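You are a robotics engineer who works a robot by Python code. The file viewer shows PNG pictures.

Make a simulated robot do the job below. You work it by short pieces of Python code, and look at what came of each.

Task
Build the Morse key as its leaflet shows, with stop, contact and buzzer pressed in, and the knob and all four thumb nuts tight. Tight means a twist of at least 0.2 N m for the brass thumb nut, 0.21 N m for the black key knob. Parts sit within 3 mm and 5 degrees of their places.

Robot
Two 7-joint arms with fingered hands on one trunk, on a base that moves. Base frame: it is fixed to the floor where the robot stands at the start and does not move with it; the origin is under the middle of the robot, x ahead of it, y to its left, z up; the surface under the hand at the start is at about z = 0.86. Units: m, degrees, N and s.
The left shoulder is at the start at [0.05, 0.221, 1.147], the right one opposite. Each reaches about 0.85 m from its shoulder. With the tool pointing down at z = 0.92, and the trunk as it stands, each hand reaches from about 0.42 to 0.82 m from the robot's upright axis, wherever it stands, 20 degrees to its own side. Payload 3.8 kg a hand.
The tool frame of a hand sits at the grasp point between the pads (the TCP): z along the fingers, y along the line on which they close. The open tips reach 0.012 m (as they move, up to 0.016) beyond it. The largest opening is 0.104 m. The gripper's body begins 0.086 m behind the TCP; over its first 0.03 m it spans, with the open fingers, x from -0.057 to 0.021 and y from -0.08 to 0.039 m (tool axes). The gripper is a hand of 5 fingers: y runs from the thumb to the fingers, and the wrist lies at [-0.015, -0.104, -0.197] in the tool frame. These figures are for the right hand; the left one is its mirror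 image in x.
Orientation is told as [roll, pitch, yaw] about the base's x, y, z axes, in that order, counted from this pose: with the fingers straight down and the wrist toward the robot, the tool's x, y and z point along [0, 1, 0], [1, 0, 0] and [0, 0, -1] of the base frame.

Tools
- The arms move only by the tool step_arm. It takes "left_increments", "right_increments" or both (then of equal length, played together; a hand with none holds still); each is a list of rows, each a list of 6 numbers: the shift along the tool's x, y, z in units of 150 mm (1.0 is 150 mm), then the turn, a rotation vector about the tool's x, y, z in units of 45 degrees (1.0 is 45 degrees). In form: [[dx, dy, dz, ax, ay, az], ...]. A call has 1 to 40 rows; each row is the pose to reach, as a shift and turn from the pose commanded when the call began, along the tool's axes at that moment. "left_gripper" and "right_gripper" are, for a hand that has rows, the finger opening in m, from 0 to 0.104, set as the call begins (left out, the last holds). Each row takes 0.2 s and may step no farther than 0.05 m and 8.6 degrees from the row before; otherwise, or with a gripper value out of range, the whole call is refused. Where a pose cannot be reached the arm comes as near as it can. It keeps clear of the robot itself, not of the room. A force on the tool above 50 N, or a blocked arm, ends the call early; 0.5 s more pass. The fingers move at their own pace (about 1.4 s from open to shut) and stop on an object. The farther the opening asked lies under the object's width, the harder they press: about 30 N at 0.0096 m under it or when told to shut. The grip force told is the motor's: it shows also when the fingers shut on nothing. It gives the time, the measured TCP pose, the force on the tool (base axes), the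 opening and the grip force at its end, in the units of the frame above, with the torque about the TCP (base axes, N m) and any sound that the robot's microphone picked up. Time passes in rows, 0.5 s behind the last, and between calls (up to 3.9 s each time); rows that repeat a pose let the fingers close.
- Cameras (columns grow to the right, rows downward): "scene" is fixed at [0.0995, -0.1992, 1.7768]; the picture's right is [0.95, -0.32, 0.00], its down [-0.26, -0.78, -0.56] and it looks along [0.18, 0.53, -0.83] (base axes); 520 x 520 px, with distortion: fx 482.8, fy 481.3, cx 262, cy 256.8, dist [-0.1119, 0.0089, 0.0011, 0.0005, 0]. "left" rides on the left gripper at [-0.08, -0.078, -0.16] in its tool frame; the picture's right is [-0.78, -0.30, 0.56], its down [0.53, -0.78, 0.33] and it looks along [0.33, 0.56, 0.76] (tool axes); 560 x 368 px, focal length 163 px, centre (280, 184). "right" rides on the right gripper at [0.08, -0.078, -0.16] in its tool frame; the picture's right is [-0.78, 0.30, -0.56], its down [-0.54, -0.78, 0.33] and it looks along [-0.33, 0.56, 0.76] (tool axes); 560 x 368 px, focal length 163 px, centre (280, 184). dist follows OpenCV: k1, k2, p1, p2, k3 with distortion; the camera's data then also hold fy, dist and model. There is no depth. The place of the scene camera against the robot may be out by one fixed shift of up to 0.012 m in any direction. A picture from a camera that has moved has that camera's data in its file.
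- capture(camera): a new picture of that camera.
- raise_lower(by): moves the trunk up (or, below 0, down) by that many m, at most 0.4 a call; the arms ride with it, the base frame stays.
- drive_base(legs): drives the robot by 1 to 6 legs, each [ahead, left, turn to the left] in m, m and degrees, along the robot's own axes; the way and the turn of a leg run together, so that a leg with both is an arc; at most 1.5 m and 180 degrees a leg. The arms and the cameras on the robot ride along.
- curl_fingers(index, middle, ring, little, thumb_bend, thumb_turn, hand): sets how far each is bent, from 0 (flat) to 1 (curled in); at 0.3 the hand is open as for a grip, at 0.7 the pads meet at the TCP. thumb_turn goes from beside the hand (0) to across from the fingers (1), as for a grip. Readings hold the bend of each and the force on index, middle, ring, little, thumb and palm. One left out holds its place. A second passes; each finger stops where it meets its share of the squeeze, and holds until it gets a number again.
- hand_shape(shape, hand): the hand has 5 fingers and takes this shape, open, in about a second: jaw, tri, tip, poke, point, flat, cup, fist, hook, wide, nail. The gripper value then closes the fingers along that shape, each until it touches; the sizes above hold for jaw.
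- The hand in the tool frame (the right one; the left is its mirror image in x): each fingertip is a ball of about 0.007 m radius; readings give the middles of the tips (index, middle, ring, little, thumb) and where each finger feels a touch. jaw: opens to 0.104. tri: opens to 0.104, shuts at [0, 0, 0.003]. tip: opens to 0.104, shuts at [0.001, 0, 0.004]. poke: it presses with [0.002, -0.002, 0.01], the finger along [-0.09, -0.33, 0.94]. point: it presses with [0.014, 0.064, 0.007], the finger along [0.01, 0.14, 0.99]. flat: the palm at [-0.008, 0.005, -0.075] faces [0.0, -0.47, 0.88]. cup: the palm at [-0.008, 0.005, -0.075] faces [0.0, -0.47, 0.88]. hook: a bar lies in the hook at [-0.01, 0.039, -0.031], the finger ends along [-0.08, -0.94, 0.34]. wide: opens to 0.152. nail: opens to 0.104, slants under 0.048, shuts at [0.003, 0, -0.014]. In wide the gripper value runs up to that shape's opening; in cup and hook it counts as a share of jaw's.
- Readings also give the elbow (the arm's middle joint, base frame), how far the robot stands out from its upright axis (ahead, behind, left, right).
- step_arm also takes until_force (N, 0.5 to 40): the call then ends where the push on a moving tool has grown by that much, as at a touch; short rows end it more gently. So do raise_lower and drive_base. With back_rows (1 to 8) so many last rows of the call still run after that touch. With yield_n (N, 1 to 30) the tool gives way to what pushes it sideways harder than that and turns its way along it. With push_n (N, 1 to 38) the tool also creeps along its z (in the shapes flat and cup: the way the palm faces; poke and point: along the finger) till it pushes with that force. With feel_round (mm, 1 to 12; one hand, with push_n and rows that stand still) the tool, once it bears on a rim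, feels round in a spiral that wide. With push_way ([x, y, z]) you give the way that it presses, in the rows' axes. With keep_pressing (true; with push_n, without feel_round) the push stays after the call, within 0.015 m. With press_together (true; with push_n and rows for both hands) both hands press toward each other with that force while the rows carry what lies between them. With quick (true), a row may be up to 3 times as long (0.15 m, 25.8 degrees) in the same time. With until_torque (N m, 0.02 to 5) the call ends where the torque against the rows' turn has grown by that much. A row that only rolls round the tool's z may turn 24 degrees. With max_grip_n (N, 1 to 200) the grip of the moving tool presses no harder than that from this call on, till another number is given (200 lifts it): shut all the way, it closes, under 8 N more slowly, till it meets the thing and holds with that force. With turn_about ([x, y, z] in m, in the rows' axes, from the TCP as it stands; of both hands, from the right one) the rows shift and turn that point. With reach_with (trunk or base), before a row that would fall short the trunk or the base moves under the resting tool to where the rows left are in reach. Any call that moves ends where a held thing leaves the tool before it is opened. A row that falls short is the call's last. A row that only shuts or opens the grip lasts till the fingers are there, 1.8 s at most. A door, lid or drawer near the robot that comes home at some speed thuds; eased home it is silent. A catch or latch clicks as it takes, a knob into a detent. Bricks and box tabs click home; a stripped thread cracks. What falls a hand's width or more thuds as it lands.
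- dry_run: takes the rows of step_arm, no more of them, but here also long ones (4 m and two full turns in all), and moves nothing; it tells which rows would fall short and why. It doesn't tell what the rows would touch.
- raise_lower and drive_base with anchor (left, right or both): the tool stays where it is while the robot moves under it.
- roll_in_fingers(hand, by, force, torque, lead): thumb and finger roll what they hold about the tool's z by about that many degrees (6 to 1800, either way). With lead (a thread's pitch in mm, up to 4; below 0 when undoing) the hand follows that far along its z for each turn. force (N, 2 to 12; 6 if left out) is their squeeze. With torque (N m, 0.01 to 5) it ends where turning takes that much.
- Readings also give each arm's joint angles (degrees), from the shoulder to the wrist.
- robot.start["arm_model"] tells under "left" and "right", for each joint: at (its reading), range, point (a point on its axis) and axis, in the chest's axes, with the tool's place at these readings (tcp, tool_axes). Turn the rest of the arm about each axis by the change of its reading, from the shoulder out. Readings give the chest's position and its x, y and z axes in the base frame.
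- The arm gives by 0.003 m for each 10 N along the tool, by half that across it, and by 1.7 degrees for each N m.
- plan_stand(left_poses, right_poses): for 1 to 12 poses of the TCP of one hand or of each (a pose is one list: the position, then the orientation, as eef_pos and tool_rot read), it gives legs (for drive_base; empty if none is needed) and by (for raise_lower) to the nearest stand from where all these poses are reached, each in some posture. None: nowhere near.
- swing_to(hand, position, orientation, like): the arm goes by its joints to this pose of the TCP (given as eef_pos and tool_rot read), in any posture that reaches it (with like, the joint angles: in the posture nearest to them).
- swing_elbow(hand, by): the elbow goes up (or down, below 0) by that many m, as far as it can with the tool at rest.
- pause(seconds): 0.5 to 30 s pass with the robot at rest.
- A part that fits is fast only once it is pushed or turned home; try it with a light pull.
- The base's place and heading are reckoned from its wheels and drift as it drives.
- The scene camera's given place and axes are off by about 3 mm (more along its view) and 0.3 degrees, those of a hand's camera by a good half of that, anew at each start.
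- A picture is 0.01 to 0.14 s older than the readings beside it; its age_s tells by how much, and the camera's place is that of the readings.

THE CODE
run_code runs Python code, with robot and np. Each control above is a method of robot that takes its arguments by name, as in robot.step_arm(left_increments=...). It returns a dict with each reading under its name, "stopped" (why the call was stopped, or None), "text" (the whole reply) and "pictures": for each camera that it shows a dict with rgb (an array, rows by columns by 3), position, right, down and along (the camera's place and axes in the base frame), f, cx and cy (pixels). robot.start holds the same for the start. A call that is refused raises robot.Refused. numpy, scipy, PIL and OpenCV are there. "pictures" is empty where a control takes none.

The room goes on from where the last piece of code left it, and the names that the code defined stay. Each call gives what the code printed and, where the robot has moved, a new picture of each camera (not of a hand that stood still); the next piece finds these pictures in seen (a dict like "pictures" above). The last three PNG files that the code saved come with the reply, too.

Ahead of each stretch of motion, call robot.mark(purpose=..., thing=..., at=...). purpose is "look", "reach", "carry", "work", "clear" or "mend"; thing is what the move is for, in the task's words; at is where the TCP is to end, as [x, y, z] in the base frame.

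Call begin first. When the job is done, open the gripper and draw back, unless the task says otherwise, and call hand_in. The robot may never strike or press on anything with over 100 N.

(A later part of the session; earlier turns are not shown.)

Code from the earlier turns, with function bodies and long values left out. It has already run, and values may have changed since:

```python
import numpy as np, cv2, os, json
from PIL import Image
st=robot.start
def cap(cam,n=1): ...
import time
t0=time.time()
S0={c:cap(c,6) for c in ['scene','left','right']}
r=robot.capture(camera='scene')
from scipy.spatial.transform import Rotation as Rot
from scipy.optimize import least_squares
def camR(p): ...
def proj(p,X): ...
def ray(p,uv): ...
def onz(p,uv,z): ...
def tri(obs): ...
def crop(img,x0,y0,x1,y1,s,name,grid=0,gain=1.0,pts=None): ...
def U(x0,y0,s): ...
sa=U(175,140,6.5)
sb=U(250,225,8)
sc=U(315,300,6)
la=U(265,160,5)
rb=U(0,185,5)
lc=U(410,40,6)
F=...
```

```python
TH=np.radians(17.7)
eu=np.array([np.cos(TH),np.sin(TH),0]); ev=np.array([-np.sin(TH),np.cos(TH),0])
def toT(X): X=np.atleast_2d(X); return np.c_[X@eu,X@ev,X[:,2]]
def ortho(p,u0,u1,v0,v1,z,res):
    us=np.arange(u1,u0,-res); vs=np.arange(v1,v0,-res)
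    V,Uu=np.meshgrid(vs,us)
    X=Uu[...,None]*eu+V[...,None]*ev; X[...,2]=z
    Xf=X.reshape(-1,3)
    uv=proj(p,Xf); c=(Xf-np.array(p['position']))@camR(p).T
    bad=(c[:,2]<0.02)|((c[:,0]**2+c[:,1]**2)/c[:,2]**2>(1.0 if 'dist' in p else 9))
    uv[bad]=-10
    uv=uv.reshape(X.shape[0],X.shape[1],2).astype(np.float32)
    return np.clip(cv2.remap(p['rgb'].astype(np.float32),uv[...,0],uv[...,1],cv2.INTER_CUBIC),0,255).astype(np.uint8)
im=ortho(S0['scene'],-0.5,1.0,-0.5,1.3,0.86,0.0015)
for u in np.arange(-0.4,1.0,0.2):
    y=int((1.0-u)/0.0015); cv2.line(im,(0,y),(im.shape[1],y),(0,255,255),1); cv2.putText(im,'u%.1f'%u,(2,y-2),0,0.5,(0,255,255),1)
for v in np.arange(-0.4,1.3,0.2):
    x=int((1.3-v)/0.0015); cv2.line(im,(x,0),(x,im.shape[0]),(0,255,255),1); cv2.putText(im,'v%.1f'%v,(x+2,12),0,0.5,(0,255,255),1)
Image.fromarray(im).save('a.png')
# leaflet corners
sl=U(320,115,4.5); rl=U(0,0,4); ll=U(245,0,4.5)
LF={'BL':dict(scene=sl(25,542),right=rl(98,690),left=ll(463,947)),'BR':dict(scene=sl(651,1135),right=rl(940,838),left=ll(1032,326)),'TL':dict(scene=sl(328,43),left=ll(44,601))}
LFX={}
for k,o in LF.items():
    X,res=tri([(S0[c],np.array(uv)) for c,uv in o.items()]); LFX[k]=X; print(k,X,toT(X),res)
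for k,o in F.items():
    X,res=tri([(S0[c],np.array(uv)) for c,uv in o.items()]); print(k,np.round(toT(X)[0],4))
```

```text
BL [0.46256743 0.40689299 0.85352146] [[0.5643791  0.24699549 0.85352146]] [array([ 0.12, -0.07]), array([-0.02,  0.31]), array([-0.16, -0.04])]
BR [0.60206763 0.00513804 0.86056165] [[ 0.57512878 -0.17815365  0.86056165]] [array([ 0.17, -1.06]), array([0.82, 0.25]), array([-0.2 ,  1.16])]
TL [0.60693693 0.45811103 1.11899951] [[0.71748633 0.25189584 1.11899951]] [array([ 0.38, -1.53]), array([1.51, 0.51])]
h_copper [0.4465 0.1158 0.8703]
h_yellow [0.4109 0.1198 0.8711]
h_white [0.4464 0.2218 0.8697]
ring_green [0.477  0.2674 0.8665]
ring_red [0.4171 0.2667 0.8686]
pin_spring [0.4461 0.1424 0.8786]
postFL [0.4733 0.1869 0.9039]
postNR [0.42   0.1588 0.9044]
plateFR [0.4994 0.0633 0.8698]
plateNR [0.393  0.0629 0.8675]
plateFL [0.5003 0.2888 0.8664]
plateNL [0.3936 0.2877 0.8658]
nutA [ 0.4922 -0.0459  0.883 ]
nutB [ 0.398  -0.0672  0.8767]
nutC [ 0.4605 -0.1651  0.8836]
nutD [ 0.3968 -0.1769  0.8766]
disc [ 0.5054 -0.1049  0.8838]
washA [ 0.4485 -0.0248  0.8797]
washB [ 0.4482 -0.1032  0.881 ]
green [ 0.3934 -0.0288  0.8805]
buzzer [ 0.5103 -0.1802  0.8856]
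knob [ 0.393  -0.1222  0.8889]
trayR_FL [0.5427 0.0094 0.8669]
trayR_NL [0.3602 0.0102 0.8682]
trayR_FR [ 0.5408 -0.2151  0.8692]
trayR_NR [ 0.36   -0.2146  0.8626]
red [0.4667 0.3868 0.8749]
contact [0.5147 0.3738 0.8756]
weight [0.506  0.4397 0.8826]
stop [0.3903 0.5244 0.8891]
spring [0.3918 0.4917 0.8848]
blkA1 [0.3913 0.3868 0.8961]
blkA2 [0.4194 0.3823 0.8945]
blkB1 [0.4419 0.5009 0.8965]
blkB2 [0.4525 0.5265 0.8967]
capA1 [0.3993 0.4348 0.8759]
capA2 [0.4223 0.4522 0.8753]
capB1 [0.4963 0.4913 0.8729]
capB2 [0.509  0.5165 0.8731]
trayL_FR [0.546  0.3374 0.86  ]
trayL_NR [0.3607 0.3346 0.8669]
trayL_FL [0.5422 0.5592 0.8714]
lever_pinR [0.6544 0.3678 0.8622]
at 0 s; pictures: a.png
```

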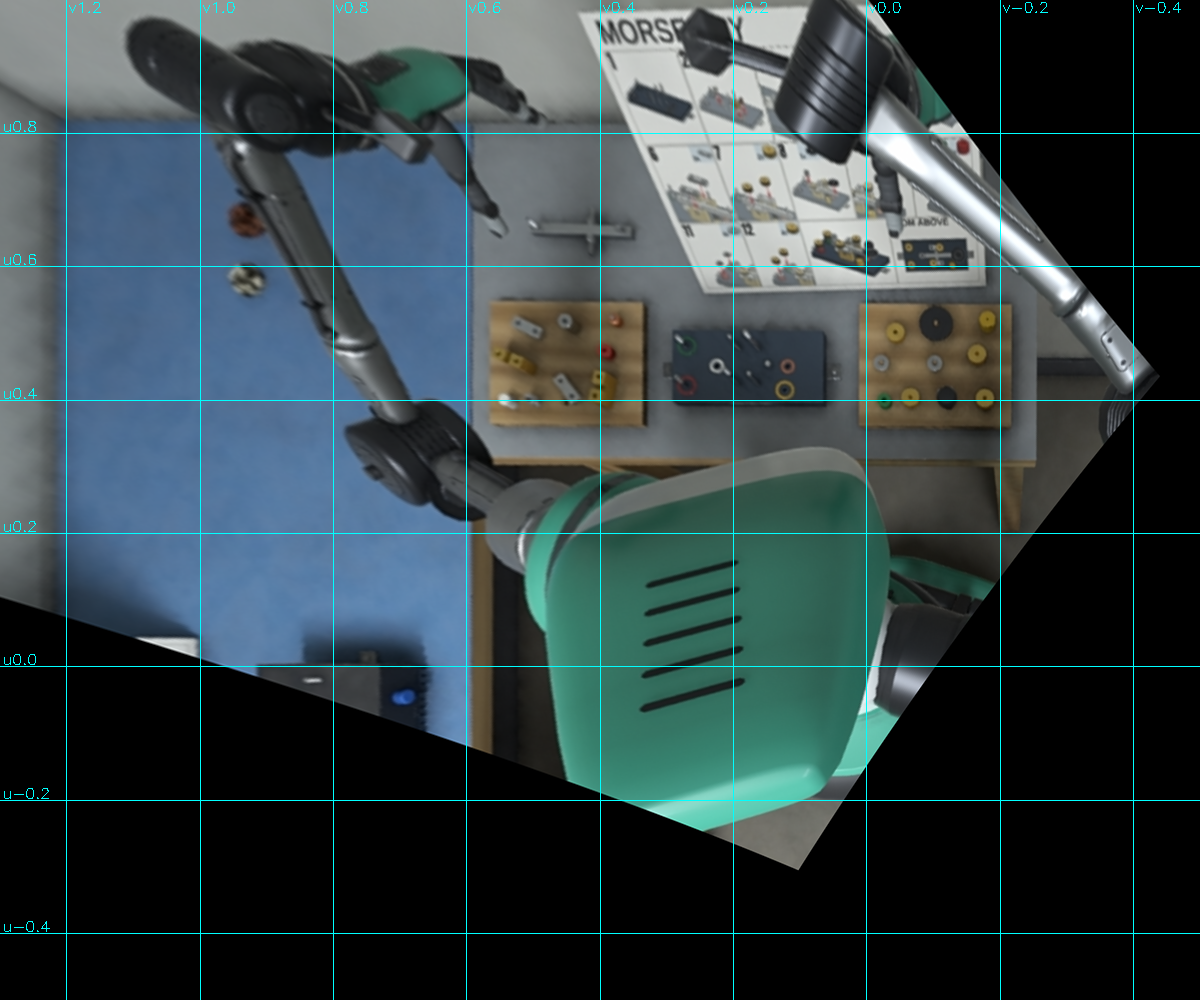

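```python
R0=np.array([[0,1,0],[1,0,0],[0,0,-1.]]).T
def rpy2R(rpy): return Rot.from_euler('xyz',rpy,degrees=True).as_matrix()@R0
def R2rpy(R): return Rot.from_matrix(R@R0.T).as_euler('xyz',degrees=True)
AM=robot.start['arm_model']
def fk(h,q,full=False):
    m=AM[h]; R=np.eye(3); t=np.zeros(3); pts=[]
    for i in range(7):
        a=np.array(m['axis'][i]); a=a/np.linalg.norm(a); p=np.array(m['point'][i])
        pts.append(R@p+t)
        Ri=Rot.from_rotvec(a*np.radians(q[i]-m['at'][i])).as_matrix()
        t=R@(p-Ri@p)+t; R=R@Ri
    P=R@np.array(m['tcp'])+t; Rt=R@np.array(m['tool_axes']).T
    return (P,Rt,np.array(pts)) if full else (P,Rt)
CH0=(np.array(st['chest position']),np.array(st['chest axes']).T)
def ik(h,P,R,q0,ch=CH0,w=0.002,qref=None):
    Pc=ch[1].T@(P-ch[0]); Rc=ch[1].T@R
    rg=np.array(AM[h]['range']); mid=rg.mean(1); half=(rg[:,1]-rg[:,0])/2
    def f(q):
        p,r=fk(h,q)
        reg=((q-mid)/half)**3 if qref is None else (q-qref)/90
        return np.r_[(p-Pc)*10,Rot.from_matrix(r@Rc.T).as_rotvec(),w*reg]
    s=least_squares(f,np.clip(q0,rg[:,0]+1e-3,rg[:,1]-1e-3),bounds=(rg[:,0],rg[:,1]),x_scale=60,max_nfev=60)
    e=f(s.x); return s.x,np.linalg.norm(e[:3])/10,np.degrees(np.linalg.norm(e[3:6]))
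for h in ['left','right']:
    p,r=fk(h,AM[h]['at']); print(CH0[0]+CH0[1]@p,R2rpy(CH0[1]@r))
# stand: table (us,vs); robot-frame pose = (u-us, v-vs)
us,vs=-0.09,0.17
def sweep(h,u,v,z,yaws,q0,dz=0):
    q=np.array(q0,float)
    for y in yaws:
        q,e,ea=ik(h,np.array([u-us,v-vs,z-dz]),rpy2R([0,0,y]),q,w=0.02)
        pts=fk(h,q,True)[2]; el=CH0[0]+CH0[1]@pts[3]
        print(h,y,np.round(q).astype(int),round(e,4),round(ea,1),np.round(el+[0,0,dz],2))
sweep('left',0.446,0.173,0.91,range(60,-200,-20),AM['left']['at'])
sweep('left',0.654,0.42,0.87,range(60,-60,-20),AM['left']['at'])
```

```text
[0.40388153 0.44220523 1.14843191] [-0.00937531  0.01134308 -0.01099904]
[0.49526329 0.03031239 1.20777279] [0.00367537 0.02349638 0.01140074]
left 60 [ 110    3 -112   78   79  -98  133] 0.0 0.0 [0.34 0.21 1.2 ]
left 40 [ 108   11 -107   89   67  -92  119] 0.0 0.0 [0.34 0.25 1.19]
left 20 [ 102   20 -101   98   56  -87  102] 0.0 0.0 [0.33 0.29 1.16]
left 0 [ 94  27 -92 103  49 -79  80] 0.0 0.0 [0.32 0.33 1.12]
left -20 [ 85  32 -82 104  50 -70  55] 0.0 0.0 [0.31 0.35 1.09]
left -40 [ 80  35 -75 101  60 -63  27] 0.0 0.0 [0.3  0.36 1.07]
left -60 [ 78  34 -71  95  76 -62  -3] 0.0 0.0 [0.3  0.36 1.07]
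left -80 [ 78  30 -68  85  90 -67 -32] 0.0 0.0 [0.3  0.34 1.06]
left -100 [ 81  24 -70  73 102 -76 -57] 0.0 0.0 [0.32 0.31 1.07]
left -120 [ 86  17 -75  59 110 -87 -79] 0.0 0.0 [0.33 0.28 1.09]
left -140 [  91    7  -81   43  115  -99 -102] 0.0 0.0 [0.34 0.23 1.11]
left -160 [  93   -8  -83   20  110 -112 -127] 0.0002 0.3 [0.33 0.15 1.12]
left -180 [  97  -15 -106   13  122 -115 -149] 0.0024 2.9 [0.32 0.12 1.13]
left 60 [ 88   1 -61  12  24 -71  77] 0.0026 3.0 [0.34 0.2  1.11]
left 40 [ 84  15 -70  34  36 -70  64] 0.0 0.0 [0.33 0.27 1.09]
left 20 [ 81  23 -66  45  42 -62  45] 0.0 0.0 [0.32 0.31 1.08]
left 0 [ 79  25 -60  44  53 -56  17] 0.0 0.0 [0.31 0.32 1.07]
left -20 [ 80  22 -53  33  67 -56 -18] 0.0 0.0 [0.32 0.31 1.08]
left -40 [ 86  14 -50  12  81 -58 -54] 0.0029 3.4 [0.34 0.27 1.11]
at 0 s; pictures: none, as the robot has not moved
```

```python
for us,vs,dz in [(-0.04,0.17,0.0),(-0.04,0.17,0.06),(-0.04,0.2,0.06),(-0.06,0.2,0.04)]:
    print('stand',us,vs,dz)
    sweep('left',0.446,0.173,0.915,[-60,-120,-160,-180],[78,34,-71,95,76,-62,-3],dz)
    sweep('left',0.654,0.42,0.865,[0],[79,25,-60,44,53,-56,17],dz)
    sweep('left',0.39,0.39,0.88,[0,-80],[79,25,-60,44,53,-56,17],dz)
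    sweep('right',0.417,0.267,0.89,[40,0],[94,27,-92,103,-49,79,-80],dz)
    sweep('right',0.51,-0.18,0.88,[0],[94,27,-92,103,-49,79,-80],dz)
for us,vs in [(-0.04,0.17),(-0.06,0.2)]:
    r=robot.plan_stand(left_poses=[[0.446-us,0.173-vs,0.915,0,0,-180],[0.446-us,0.173-vs,0.96,0,0,-180],[0.654-us,0.42-vs,0.865,0,0,0]]); print(r)
```

```text
stand -0.04 0.17 0.0
left -60 [ 78  39 -72 107  73 -62   5] 0.0 0.0 [0.28 0.38 1.07]
left -120 [ 84  25 -75  78 110 -83 -70] 0.0 0.0 [0.32 0.32 1.09]
left -160 [  94   10  -89   56  121 -102 -110] 0.0 0.0 [0.34 0.24 1.13]
left -180 [  97    3  -96   49  121 -110 -130] 0.0 0.0 [0.34 0.2  1.14]
left 0 [ 74  38 -64  68  51 -60  29] 0.0 0.0 [0.28 0.38 1.06]
left 0 [ 58  77 -63 137  42 -70  65] 0.0 0.0 [0.13 0.5  1.1 ]
left -80 [ 48  71 -45 112 103 -67 -50] 0.0 0.0 [0.14 0.49 1.07]
right 40 [ 102   21 -103  107 -122   55 -121] 0.0 0.0 [ 0.33 -0.3   1.16]
right 0 [ 109    7 -109  103 -121   77  -76] 0.0 0.0 [ 0.34 -0.23  1.19]
right 0 [  82   76  -83  105 -118   51 -142] 0.0 0.0 [ 0.15 -0.5   1.12]
stand -0.04 0.17 0.06
left -60 [ 67  38 -70 105  66 -59   2] 0.0 0.0 [0.27 0.38 1.09]
left -120 [ 77  24 -75  75 106 -80 -74] 0.0 0.0 [0.31 0.31 1.12]
left -160 [  88    8  -89   53  116  -99 -114] 0.0 0.0 [0.34 0.23 1.15]
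left -180 [  91    1  -95   45  115 -107 -133] 0.0 0.0 [0.34 0.19 1.17]
left 0 [ 67  34 -59  63  46 -55  27] 0.0 0.0 [0.28 0.36 1.09]
left 0 [ 43  73 -58 133  31 -66  66] 0.0 0.0 [0.13 0.49 1.13]
left -80 [ 39  67 -43 108  98 -64 -55] 0.0 0.0 [0.14 0.48 1.1 ]
right 40 [  94   20 -106  104 -131   52 -119] 0.0 0.0 [ 0.33 -0.29  1.18]
right 0 [ 101    6 -112  100 -130   75  -74] 0.0 0.0 [ 0.34 -0.22  1.21]
right 0 [  77   73  -86  101 -124   44 -138] 0.0 0.0 [ 0.16 -0.49  1.17]
stand -0.04 0.2 0.06
left -60 [ 69  33 -72 103  63 -60   5] 0.0 0.0 [0.28 0.35 1.09]
left -120 [ 78  19 -75  72 104 -79 -73] 0.0 0.0 [0.32 0.29 1.11]
left -160 [  87    3  -88   47  114 -100 -114] 0.0 0.0 [0.34 0.2  1.15]
left -180 [  89   -6  -93   36  112 -109 -134] 0.0 0.1 [0.33 0.16 1.16]
left 0 [ 67  32 -61  63  44 -56  31] 0.0 0.0 [0.28 0.35 1.08]
left 0 [ 49  68 -65 133  29 -70  69] 0.0 0.0 [0.15 0.48 1.11]
left -80 [ 43  64 -48 110  95 -62 -50] 0.0 0.0 [0.15 0.47 1.1 ]
right 40 [  93   26 -105  108 -132   52 -121] 0.0 0.0 [ 0.32 -0.32  1.18]
right 0 [ 101   11 -113  105 -131   75  -74] 0.0 0.0 [ 0.34 -0.25  1.21]
right 0 [  76   75  -86   98 -120   42 -144] 0.0 0.0 [ 0.15 -0.5   1.17]
stand -0.06 0.2 0.04
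left -60 [ 73  31 -72  99  68 -60   3] 0.0 0.0 [0.29 0.35 1.08]
left -120 [ 81  17 -75  66 106 -82 -75] 0.0 0.0 [0.33 0.28 1.11]
left -160 [  89   -2  -87   37  114 -104 -118] 0.0 0.1 [0.34 0.18 1.14]
left -180 [  90  -15  -88   19  106 -114 -143] 0.0003 0.4 [0.32 0.12 1.15]
left 0 [ 72  29 -61  57  46 -56  28] 0.0 0.0 [0.3  0.34 1.08]
left 0 [ 57  67 -68 130  34 -71  67] 0.0 0.0 [0.16 0.48 1.1 ]
left -80 [ 50  63 -51 107  97 -65 -49] 0.0 0.0 [0.17 0.47 1.08]
right 40 [  96   25 -104  105 -126   50 -125] 0.0 0.0 [ 0.33 -0.32  1.17]
right 0 [ 103   12 -111  103 -128   74  -78] 0.0 0.0 [ 0.34 -0.26  1.2 ]
right 0 [  82   73  -88   95 -116   44 -147] 0.0 0.0 [ 0.16 -0.49  1.15]
{'stopped': None, 'text': 'legs: [[0.075, -0.075, 0.0]]\nby: 0.0', 'legs': [[0.075, -0.075, 0.0]], 'by': 0.0, 'pictures': {}}
{'stopped': None, 'text': 'legs: [[0.075, 0.0, 0.0], [0.0, 0.0, -15.0]]\nby: 0.0', 'legs': [[0.075, 0.0, 0.0], [0.0, 0.0, -15.0]], 'by': 0.0, 'pictures': {}}
at 0 s; pictures: scene
```

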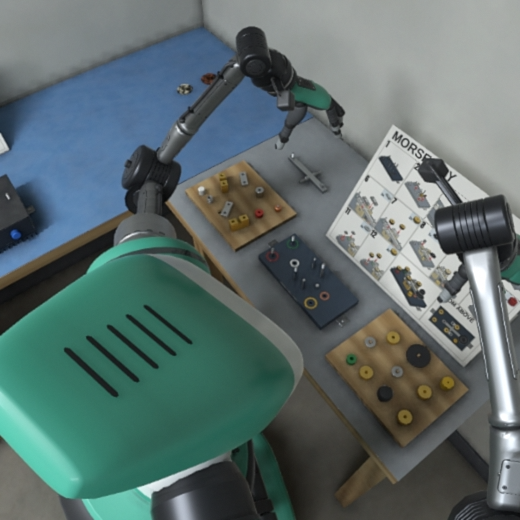

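```python
LAST=dict(st)
def pose(h,r=None):
    r=r or LAST
    return np.array(r[h+'_eef_pos'],float),rpy2R(r[h+'_tool_rot'])
def row(P0,Rr0,P,R):
    return list(np.r_[Rr0.T@(P-P0)/0.15,np.degrees(Rot.from_matrix(Rr0.T@R).as_rotvec())/45])
def emu(us,vs,hd,u,v,z,yaw):
    c,s=np.cos(np.radians(hd)),np.sin(np.radians(hd)); du,dv=u-us,v-vs
    return [c*du+s*dv,-s*du+c*dv,z,0,0,yaw-hd]
def dry(h,poses):
    P0,Rr0=pose(h)
    rows=[row(P0,Rr0,np.array(p[:3]),rpy2R(p[3:])) for p in poses]
    return robot.dry_run(**{h+'_increments':rows})['text']
for us,vs,hd in [(-0.04,0.17,0),(-0.04,0.15,-8),(-0.05,0.15,-12),(-0.03,0.13,-12),(-0.04,0.12,-17.7),(0,0,-17.7)]:
    ps=[emu(us,vs,hd,*a) for a in [(0.654,0.42,0.95,0),(0.654,0.42,0.865,0),(0.654,0.42,0.95,0),(0.55,0.3,0.96,-60),(0.48,0.2,0.96,-120),(0.446,0.173,0.96,-160),(0.446,0.173,0.95,-180),(0.446,0.173,0.9,-180)]]
    print((us,vs,hd),dry('left',ps))
```

```text
(-0.04, 0.17, 0) every row is in reach
left fingertips at the last pose, as now bent (base frame): [[0.428, 0.008, 0.897], [0.427, -0.009, 0.896], [0.426, -0.026, 0.9], [0.429, -0.041, 0.919], [0.545, 0.002, 0.899]]
(-0.04, 0.15, -8) every row is in reach
left fingertips at the last pose, as now bent (base frame): [[0.42, 0.087, 0.897], [0.422, 0.07, 0.896], [0.423, 0.053, 0.9], [0.428, 0.039, 0.919], [0.537, 0.098, 0.899]]
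(-0.05, 0.15, -12) every row is in reach
left fingertips at the last pose, as now bent (base frame): [[0.423, 0.119, 0.897], [0.425, 0.102, 0.896], [0.428, 0.085, 0.9], [0.434, 0.071, 0.919], [0.539, 0.137, 0.899]]
(-0.03, 0.13, -12) every row is in reach
left fingertips at the last pose, as now bent (base frame): [[0.399, 0.134, 0.897], [0.402, 0.117, 0.896], [0.404, 0.1, 0.9], [0.41, 0.086, 0.919], [0.515, 0.152, 0.899]]
(-0.04, 0.12, -17.7) every row is in reach
left fingertips at the last pose, as now bent (base frame): [[0.39, 0.185, 0.897], [0.395, 0.169, 0.896], [0.399, 0.152, 0.9], [0.406, 0.139, 0.919], [0.504, 0.215, 0.899]]
(0, 0, -17.7) every row is in reach
left fingertips at the last pose, as now bent (base frame): [[0.316, 0.288, 0.897], [0.32, 0.271, 0.896], [0.324, 0.255, 0.9], [0.332, 0.241, 0.919], [0.429, 0.317, 0.898]]
at 0 s; pictures: scene
```

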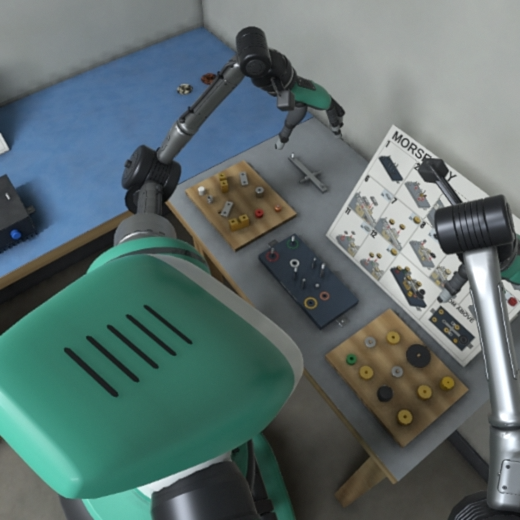

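```python
def short(t): return t.split('\n')[0][:230] if 'every row' in t else t.split('left fingertips')[0].split('right fingertips')[0][:400]
for us,vs,hd in [(0,0,-17.7),(-0.06,0.15,-8)]:
    print('STAND',us,vs,hd)
    for h,spots in [('right',[('nutB',0.398,-0.067,0.875,[0,30,60]),('buzz',0.51,-0.18,0.88,[-20,0,30]),('red',0.417,0.267,0.88,[0,30,60,90]),('yel',0.411,0.12,0.88,[0,30,60]),('green',0.477,0.267,0.88,[0,30,60,90])]),
                    ('left',[('blkA',0.405,0.385,0.885,[-90,80]),('stop',0.39,0.524,0.88,[-20,0,30]),('cop',0.446,0.116,0.88,[-60,-30,0]),('red',0.417,0.267,0.88,[-60,-30,0,20]),('near',0.42,0.173,0.885,[-90,0])])]:
        for n,u,v,z,yaws in spots:
            out=[]
            for y in yaws:
                t=dry(h,[emu(us,vs,hd,u,v,z+0.1,y),emu(us,vs,hd,u,v,z,y)])
                out.append((y,'ok' if 'every row' in t else short(t)))
            print(h,n,out)
```

```text
STAND 0 0 -17.7
right nutB [(0, 'ok'), (30, 'ok'), (60, 'right hand would fall short: row 1, 2 (row 1: joint 7 at its end (1 is at the shoulder); short by 0.011 m and 4.0 degrees; another posture of the arm reaches the last pose; with reach_with the robot looks for a place from which the rows are in reach)\n')]
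right buzz [(-20, 'ok'), (0, 'ok'), (30, 'ok')]
right red [(0, 'right hand would fall short: row 1, 2 (row 1: joint 2 at its end (1 is at the shoulder); short by 0.12 m and 5.0 degrees; no clear posture reaches the last pose from here; it does with the base 0.0 m ahead and 0.1 to the left; it does with the tool turned by [29.0, 9.0, 0.0] degrees about the base axes; with reach_with the robot looks for a place from which the rows are in reach)\n'), (30, 'right hand would fall short: row 1, 2 (row 1: joint 2 at its end (1 is at the shoulder); short by 0.066 m and 7.0 degrees; no clear posture reaches the last pose from here; it does with the base 0.071 m ahead and 0.071 to the left; it does with the tool turned by [15.0, 1.0, 0.0] degrees about the base axes; with reach_with the robot looks for a place from which the rows are in reach)\n'), (60, 'right hand would fall short: row 1, 2 (row 1: joint 2 at its end (1 is at the shoulder); short by 0.033 m and 6.0 degrees; no clear posture reaches the last pose from here; it does with the base 0.071 m ahead and 0.071 to the left; it does with the tool turned by [13.0, 8.0, 0.0] degrees about the base axes; with reach_with the robot looks for a place from which the rows are in reach)\n'), (90, 'right hand would fall short: row 1, 2 (row 1: joint 7 at its end (1 is at the shoulder); short by 0.105 m and 25.0 degrees; no clear posture reaches the last pose from here; it does with the base 0.071 m ahead and 0.071 to the left; it does with the tool turned by [14.0, 5.0, 0.0] degrees about the base axes; with reach_with the robot looks for a place from which the rows are in reach)\n')]
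right yel [(0, 'ok'), (30, 'ok'), (60, 'ok')]
right green [(0, 'right hand would fall short: row 1, 2 (row 1: joint 2 at its end (1 is at the shoulder); short by 0.138 m and 6.0 degrees; no clear posture reaches the last pose from here; it does with the base 0.0 m ahead and 0.2 to the left; with reach_with the robot looks for a place from which the rows are in reach)\n'), (30, 'right hand would fall short: row 1, 2 (row 1: joint 2 at its end (1 is at the shoulder); short by 0.089 m and 9.0 degrees; no clear posture reaches the last pose from here; it does with the base 0.071 m ahead and 0.071 to the left; it does with the tool turned by [30.0, 1.0, 0.0] degrees about the base axes; with reach_with the robot looks for a place from which the rows are in reach)\n'), (60, 'right hand would fall short: row 1, 2 (row 1: joint 2 at its end (1 is at the shoulder); short by 0.063 m and 11.0 degrees; no clear posture reaches the last pose from here; it does with the base 0.071 m ahead and 0.071 to the left; it does with the tool turned by [29.0, -6.0, 0.0] degrees about the base axes; with reach_with the robot looks for a place from which the rows are in reach)\n'), (90, 'right hand would fall short: row 1, 2 (row 1: joint 7 at its end (1 is at the shoulder); short by 0.133 m and 32.0 degrees; no clear posture reaches the last pose from here; it does with the base 0.071 m ahead and 0.071 to the left; it does with the tool turned by [27.0, -14.0, 0.0] degrees about the base axes; with reach_with the robot looks for a place from which the rows are in reach)\n')]
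left blkA [(-90, 'ok'), (80, 'left hand would fall short: row 1 (row 1: joint 1, 6 at its end (1 is at the shoulder); short by 0.017 m and 8.0 degrees; another posture of the arm reaches the last pose; with reach_with the robot looks for a place from which the rows are in reach)\n')]
left stop [(-20, 'ok'), (0, 'ok'), (30, 'ok')]
left cop [(-60, 'ok'), (-30, 'ok'), (0, 'left hand would fall short: row 1, 2 (row 1: joint 4 at its end (1 is at the shoulder); short by 0.038 m and 3.0 degrees; the last pose is in reach with the trunk moved by 0.05 m; with reach_with the robot looks for a place from which the rows are in reach)\n')]
left red [(-60, 'ok'), (-30, 'ok'), (0, 'left hand would fall short: row 1, 2 (row 1: joint 4 at its end (1 is at the shoulder); short by 0.041 m and 4.0 degrees; the last pose is in reach with the trunk moved by 0.05 m; with reach_with the robot looks for a place from which the rows are in reach)\n'), (20, 'left hand would fall short: row 1, 2 (row 1: joint 4 at its end (1 is at the shoulder); short by 0.056 m and 11.0 degrees; the last pose is in reach with the trunk moved by 0.05 m; with reach_with the robot looks for a place from which the rows are in reach)\n')]
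left near [(-90, 'ok'), (0, 'left hand would fall short: row 1, 2 (row 1: joint 4 at its end (1 is at the shoulder); short by 0.069 m and 6.0 degrees; the last pose is in reach with the trunk moved by 0.1 m; with reach_with the robot looks for a place from which the rows are in reach)\n')]
STAND -0.06 0.15 -8
right nutB [(0, 'ok'), (30, 'ok'), (60, 'right hand would fall short: row 1, 2 (row 1: joint 7 at its end (1 is at the shoulder); short by 0.075 m and 17.0 degrees; another posture of the arm reaches the last pose; with reach_with the robot looks for a place from which the rows are in reach)\n')]
right buzz [(-20, 'ok'), (0, 'ok'), (30, 'right hand would fall short: row 1, 2 (row 1: joint 7 at its end (1 is at the shoulder); short by 0.064 m and 7.0 degrees; another posture of the arm reaches the last pose; with reach_with the robot looks for a place from which the rows are in reach)\n')]
right red [(0, 'ok'), (30, 'ok'), (60, 'ok'), (90, 'right hand would fall short: row 1, 2 (row 1: joint 7 at its end (1 is at the shoulder); short by 0.08 m and 28.0 degrees; another posture of the arm reaches the last pose; with reach_with the robot looks for a place from which the rows are in reach)\n')]
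right yel [(0, 'ok'), (30, 'ok'), (60, 'right hand would fall short: row 1, 2 (row 1: joint 7 at its end (1 is at the shoulder); short by 0.011 m and 3.0 degrees; another posture of the arm reaches the last pose; with reach_with the robot looks for a place from which the rows are in reach)\n')]
right green [(0, 'ok'), (30, 'ok'), (60, 'right hand would fall short: row 1, 2 (row 1: joint 7 at its end (1 is at the shoulder); short by 0.016 m and 4.0 degrees; another posture of the arm reaches the last pose; with reach_with the robot looks for a place from which the rows are in reach)\n'), (90, 'right hand would fall short: row 1, 2 (row 1: joint 7 at its end (1 is at the shoulder); short by 0.098 m and 35.0 degrees; another posture of the arm reaches the last pose; with reach_with the robot looks for a place from which the rows are in reach)\n')]
left blkA [(-90, 'ok'), (80, 'ok')]
left stop [(-20, 'ok'), (0, 'ok'), (30, 'ok')]
left cop [(-60, 'ok'), (-30, 'ok'), (0, 'left hand would fall short: row 1, 2 (row 1: the arm would meet the other arm; short by 0.017 m and 0.0 degrees; another posture of the arm reaches the last pose; with reach_with the robot looks for a place from which the rows are in reach)\n')]
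left red [(-60, 'ok'), (-30, 'ok'), (0, 'ok'), (20, 'ok')]
left near [(-90, 'ok'), (0, 'ok')]
at 0 s; pictures: scene
```

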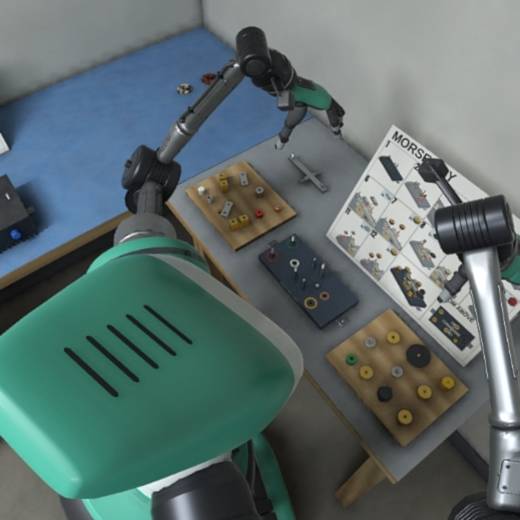

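```python
def upd(r):
    global LAST
    LAST={**LAST,**{k:v for k,v in r.items() if k!='pictures'}}
    return r
robot.mark(purpose='reach',thing='Morse key base plate and parts',at=[0.383,0.25,1.207])
r=upd(robot.drive_base(legs=[[-0.087,0.145,9.8]]))
print(r['text'])
S1={c:cap(c,5) for c in ['scene','left','right']}
```

```text
t: 2.4
left_eef_pos: [0.2259, 0.6368, 1.1486]
left_tool_rot: [0.0, 0.0, 9.7]
left_wrist_force: [0.8, 0.2, 0.0]
left_torque: [-0.01, 0.03, 0.0]
left_width: 0.1039
left_gripper_force: 0.1
left_shape: jaw
left_bend: [0.3, 0.3, 0.3, 0.3, 0.3, 0.97]
left_finger forces: [0.0, 0.1, 0.1, 0.0, 0.0, 0.0]
left_fingertips: [[-0.0065, 0.0581, 0.0034], [0.0103, 0.0591, 0.0046], [0.028, 0.0597, -0.0001], [0.0428, 0.0571, -0.019], [0.0007, -0.0586, 0.0022]]
left_joint angles: [28.7, 72.9, 28.3, 111.8, 78.5, -106.1, 13.6]
left_elbow: [-0.085, 0.6452, 1.09]
right_eef_pos: [0.3853, 0.245, 1.207]
right_tool_rot: [0.0, 0.1, 9.9]
right_wrist_force: [-1.0, -0.9, 0.0]
right_torque: [0.02, 0.0, -0.04]
right_width: 0.1035
right_gripper_force: 0.0
right_shape: jaw
right_bend: [0.3, 0.3, 0.3, 0.3, 0.3, 0.97]
right_finger forces: [0.0, 0.1, 0.0, 0.0, 0.1, 0.1]
right_fingertips: [[0.0059, 0.0579, 0.0026], [-0.0117, 0.059, 0.0048], [-0.0285, 0.0583, 0.0003], [-0.0423, 0.0561, -0.0183], [-0.0005, -0.059, 0.002]]
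right_joint angles: [114.4, 13.0, -64.6, 87.4, -112.2, 108.3, -113.8]
right_elbow: [0.2672, -0.0721, 1.2417]
trunk travel left (down, up): [-0.225, 0.231]
robot x, y, heading: [-0.0988, 0.128, 9.9]
stands out: [0.573, 0.391, 0.571, 0.333]
chest position: [-0.0871, 0.1322, 1.1531]
chest axes: [[0.9754, 0.1692, -0.1414], [-0.1709, 0.9853, 0.0003], [0.1394, 0.0238, 0.99]]
at 2 s; pictures: scene, right, left
```

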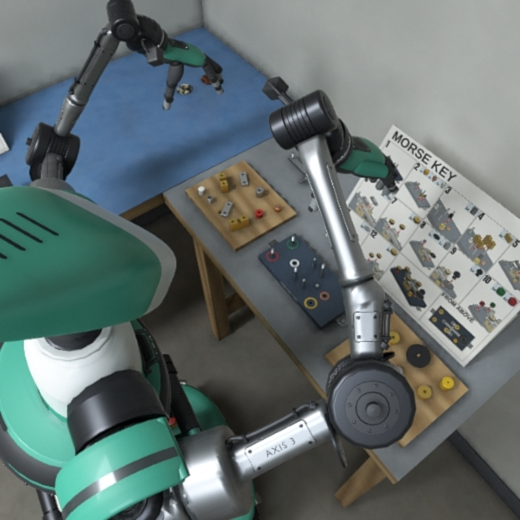

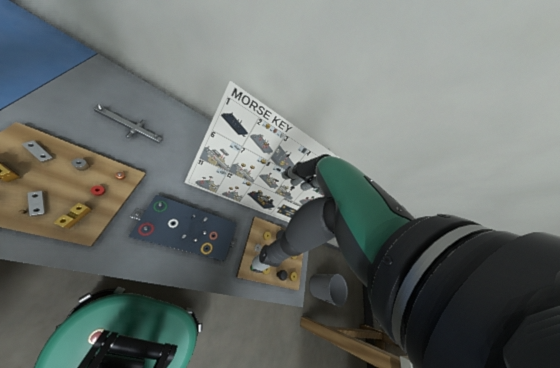

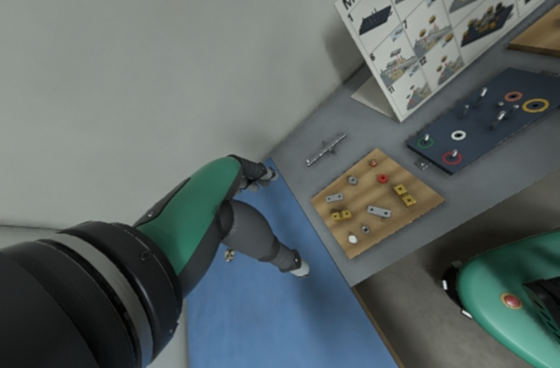

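```python
crop(S1['right']['rgb'],0,90,180,255,6.5,'a.png',10,1.3)
crop(S1['left']['rgb'],400,50,560,185,7,'b.png',10,1.3)
# rectified leaflet
def rectify(p,O,ex,ey,w,hh,res):
    a=np.arange(0,w,res); b=np.arange(hh,0,-res); A,B=np.meshgrid(a,b)
    X=O+A[...,None]*ex+B[...,None]*ey
    uv=proj(p,X.reshape(-1,3)).reshape(len(b),len(a),2).astype(np.float32)
    return np.clip(cv2.remap(p['rgb'].astype(np.float32),uv[...,0],uv[...,1],cv2.INTER_LANCZOS4),0,255).astype(np.uint8)
ex=LFX['BR']-LFX['BL']; ex/=np.linalg.norm(ex); ey=LFX['TL']-LFX['BL']; ey/=np.linalg.norm(ey)
Image.fromarray(rectify(S1['scene'],LFX['BL'],ex,ey,0.43,0.31,0.0003)).save('c.png')
```

```text
at 2 s; pictures: a.png, b.png, c.png
```

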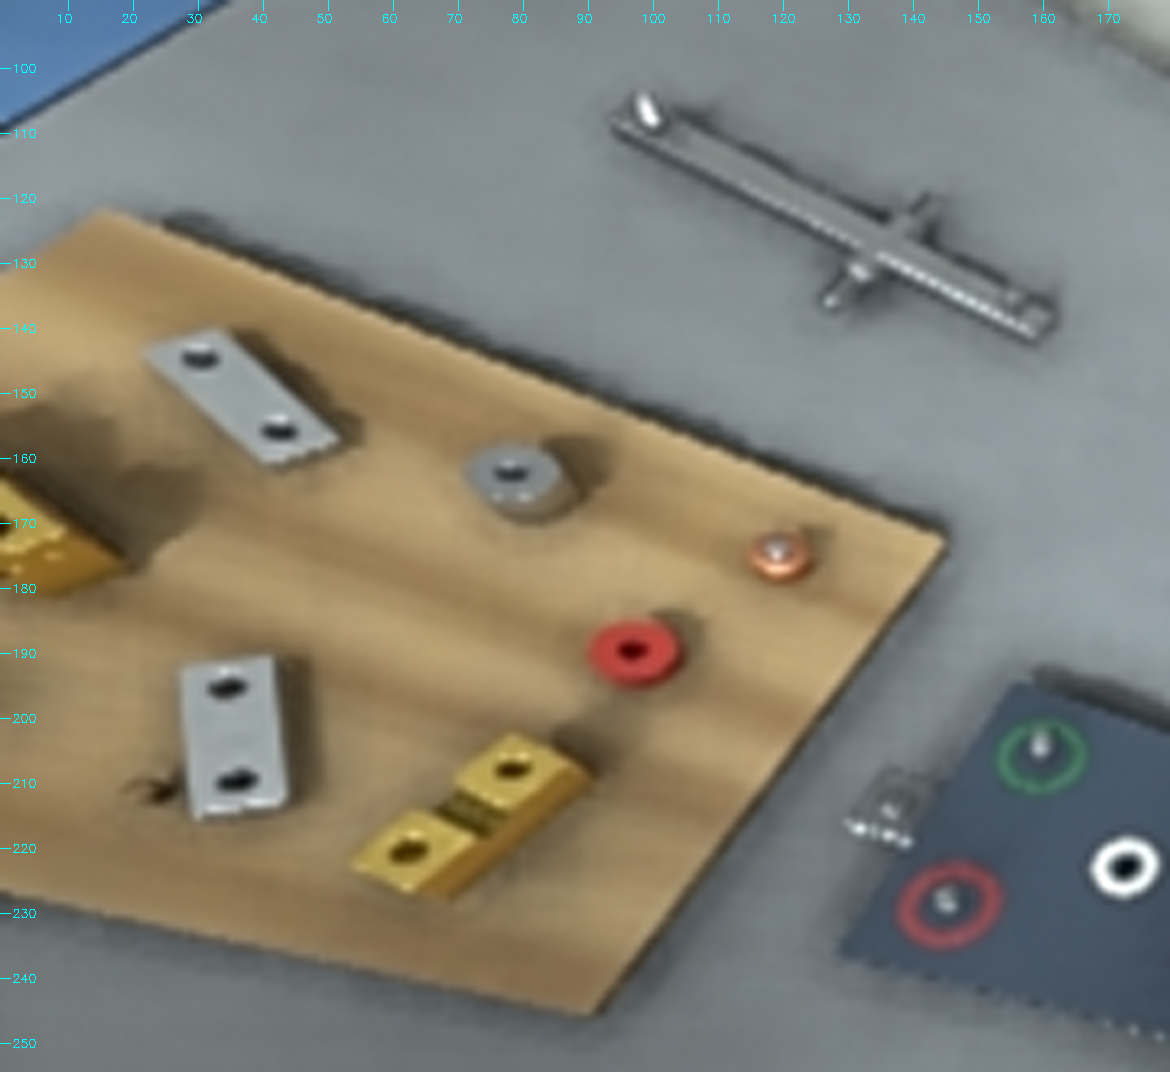

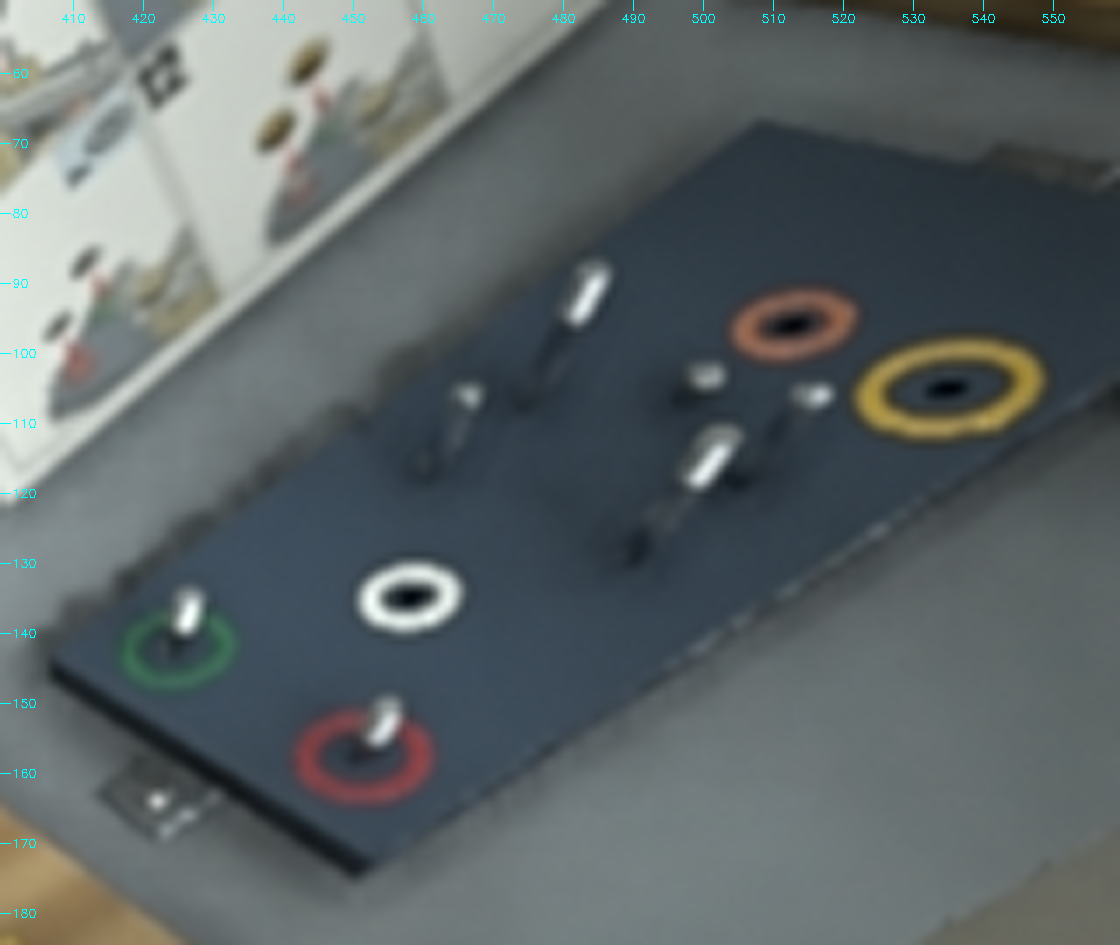

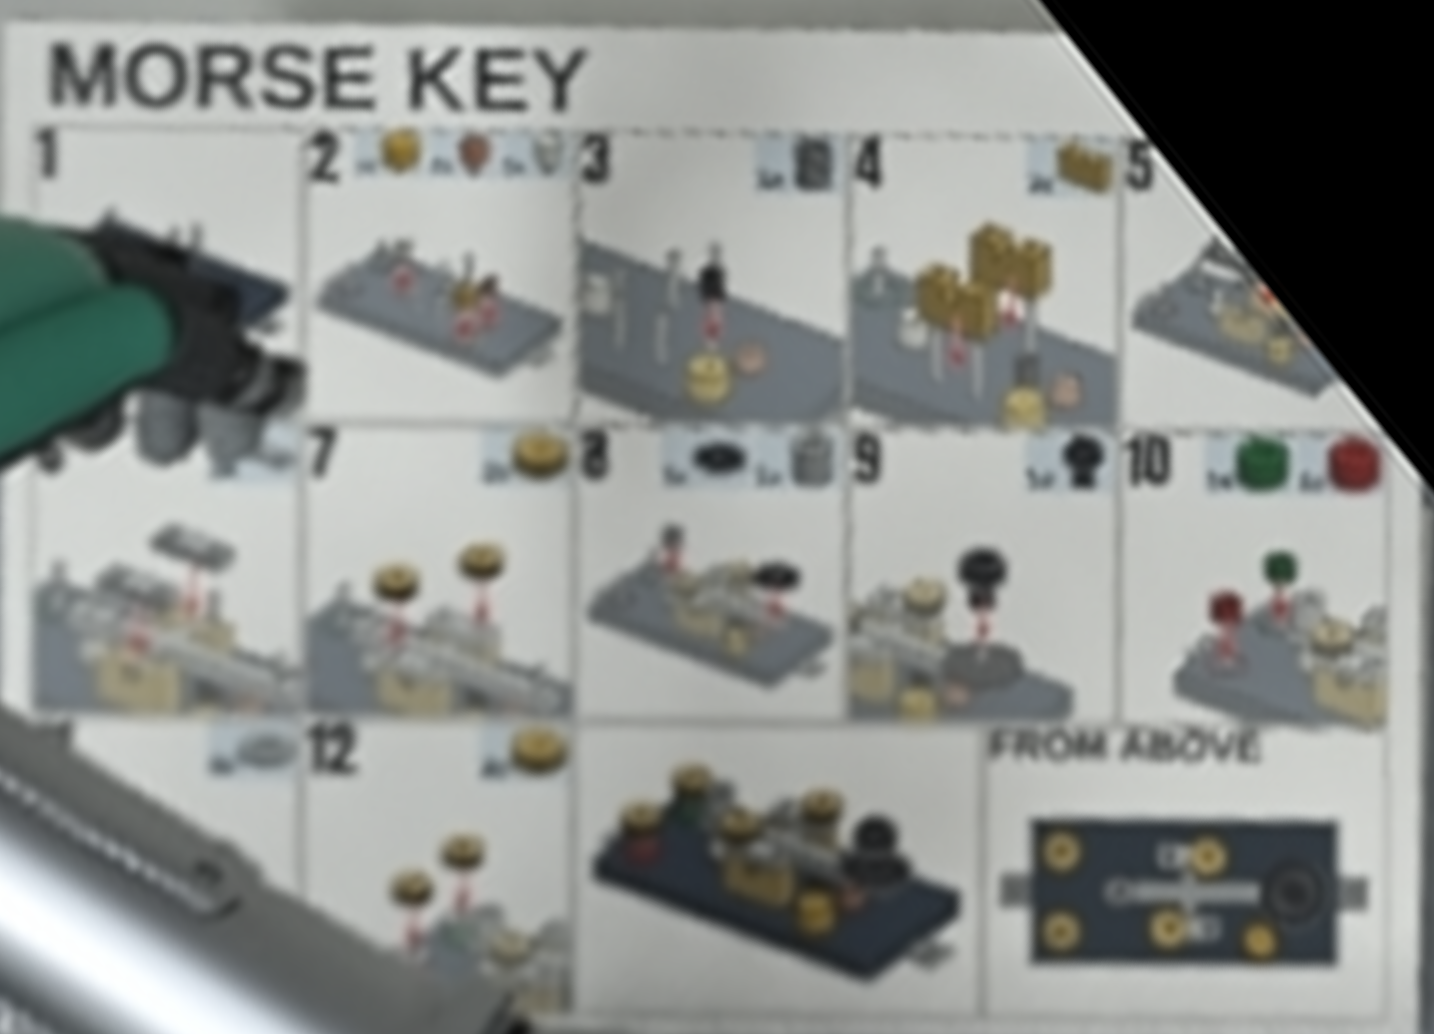

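```python
robot.mark(purpose='reach',thing='buzzer',at=[0.541,-0.0165,0.885])
r=upd(robot.hand_shape(shape='tip',hand='right'))
print(r['text'])
S2={c:cap(c,3) for c in ['scene','right']}
crop(S2['right']['rgb'],220,120,440,310,5,'a.png',10,1.5)
crop(S2['scene']['rgb'],250,60,420,230,6,'b.png',10,1.3)
```

```text
t: 3.3
left_eef_pos: [0.2254, 0.6372, 1.1486]
left_tool_rot: [0.0, -0.1, 9.7]
left_wrist_force: [0.2, 0.1, -0.3]
left_torque: [-0.02, -0.02, 0.03]
left_width: 0.1039
left_gripper_force: 0.2
left_shape: jaw
left_bend: [0.3, 0.3, 0.3, 0.3, 0.3, 0.97]
left_finger forces: [0.0, 0.1, 0.0, 0.0, 0.1, 0.1]
left_fingertips: [[-0.0065, 0.0581, 0.0034], [0.0103, 0.0591, 0.0046], [0.028, 0.0597, -0.0001], [0.0428, 0.0571, -0.019], [0.0007, -0.0586, 0.0022]]
left_joint angles: [28.7, 72.9, 28.3, 111.8, 78.5, -106.1, 13.6]
left_elbow: [-0.085, 0.6452, 1.09]
right_eef_pos: [0.3848, 0.2454, 1.2073]
right_tool_rot: [0.0, 0.0, 9.9]
right_wrist_force: [1.1, 0.4, -0.5]
right_torque: [0.0, 0.01, -0.05]
right_width: 0.1032
right_gripper_force: 0.1
right_shape: tip
right_bend: [0.31, 0.9, 0.92, 0.93, 0.3, 0.97]
right_finger forces: [0.0, 0.0, 0.1, 0.0, 0.0, 0.0]
right_fingertips: [[0.0005, 0.0582, 0.0027], [-0.0091, -0.0027, -0.0428], [-0.0252, -0.0067, -0.0501], [-0.037, -0.01, -0.0563], [-0.0005, -0.059, 0.002]]
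right_joint angles: [114.4, 13.0, -64.6, 87.4, -112.2, 108.3, -113.8]
right_elbow: [0.2672, -0.0721, 1.2417]
trunk travel left (down, up): [-0.225, 0.231]
robot x, y, heading: [-0.0988, 0.1279, 9.9]
stands out: [0.563, 0.391, 0.571, 0.333]
chest position: [-0.0876, 0.1326, 1.1531]
chest axes: [[0.9754, 0.1692, -0.141], [-0.171, 0.9853, -0.0002], [0.1389, 0.0243, 0.99]]
at 3 s; pictures: scene, a.png, b.png
```

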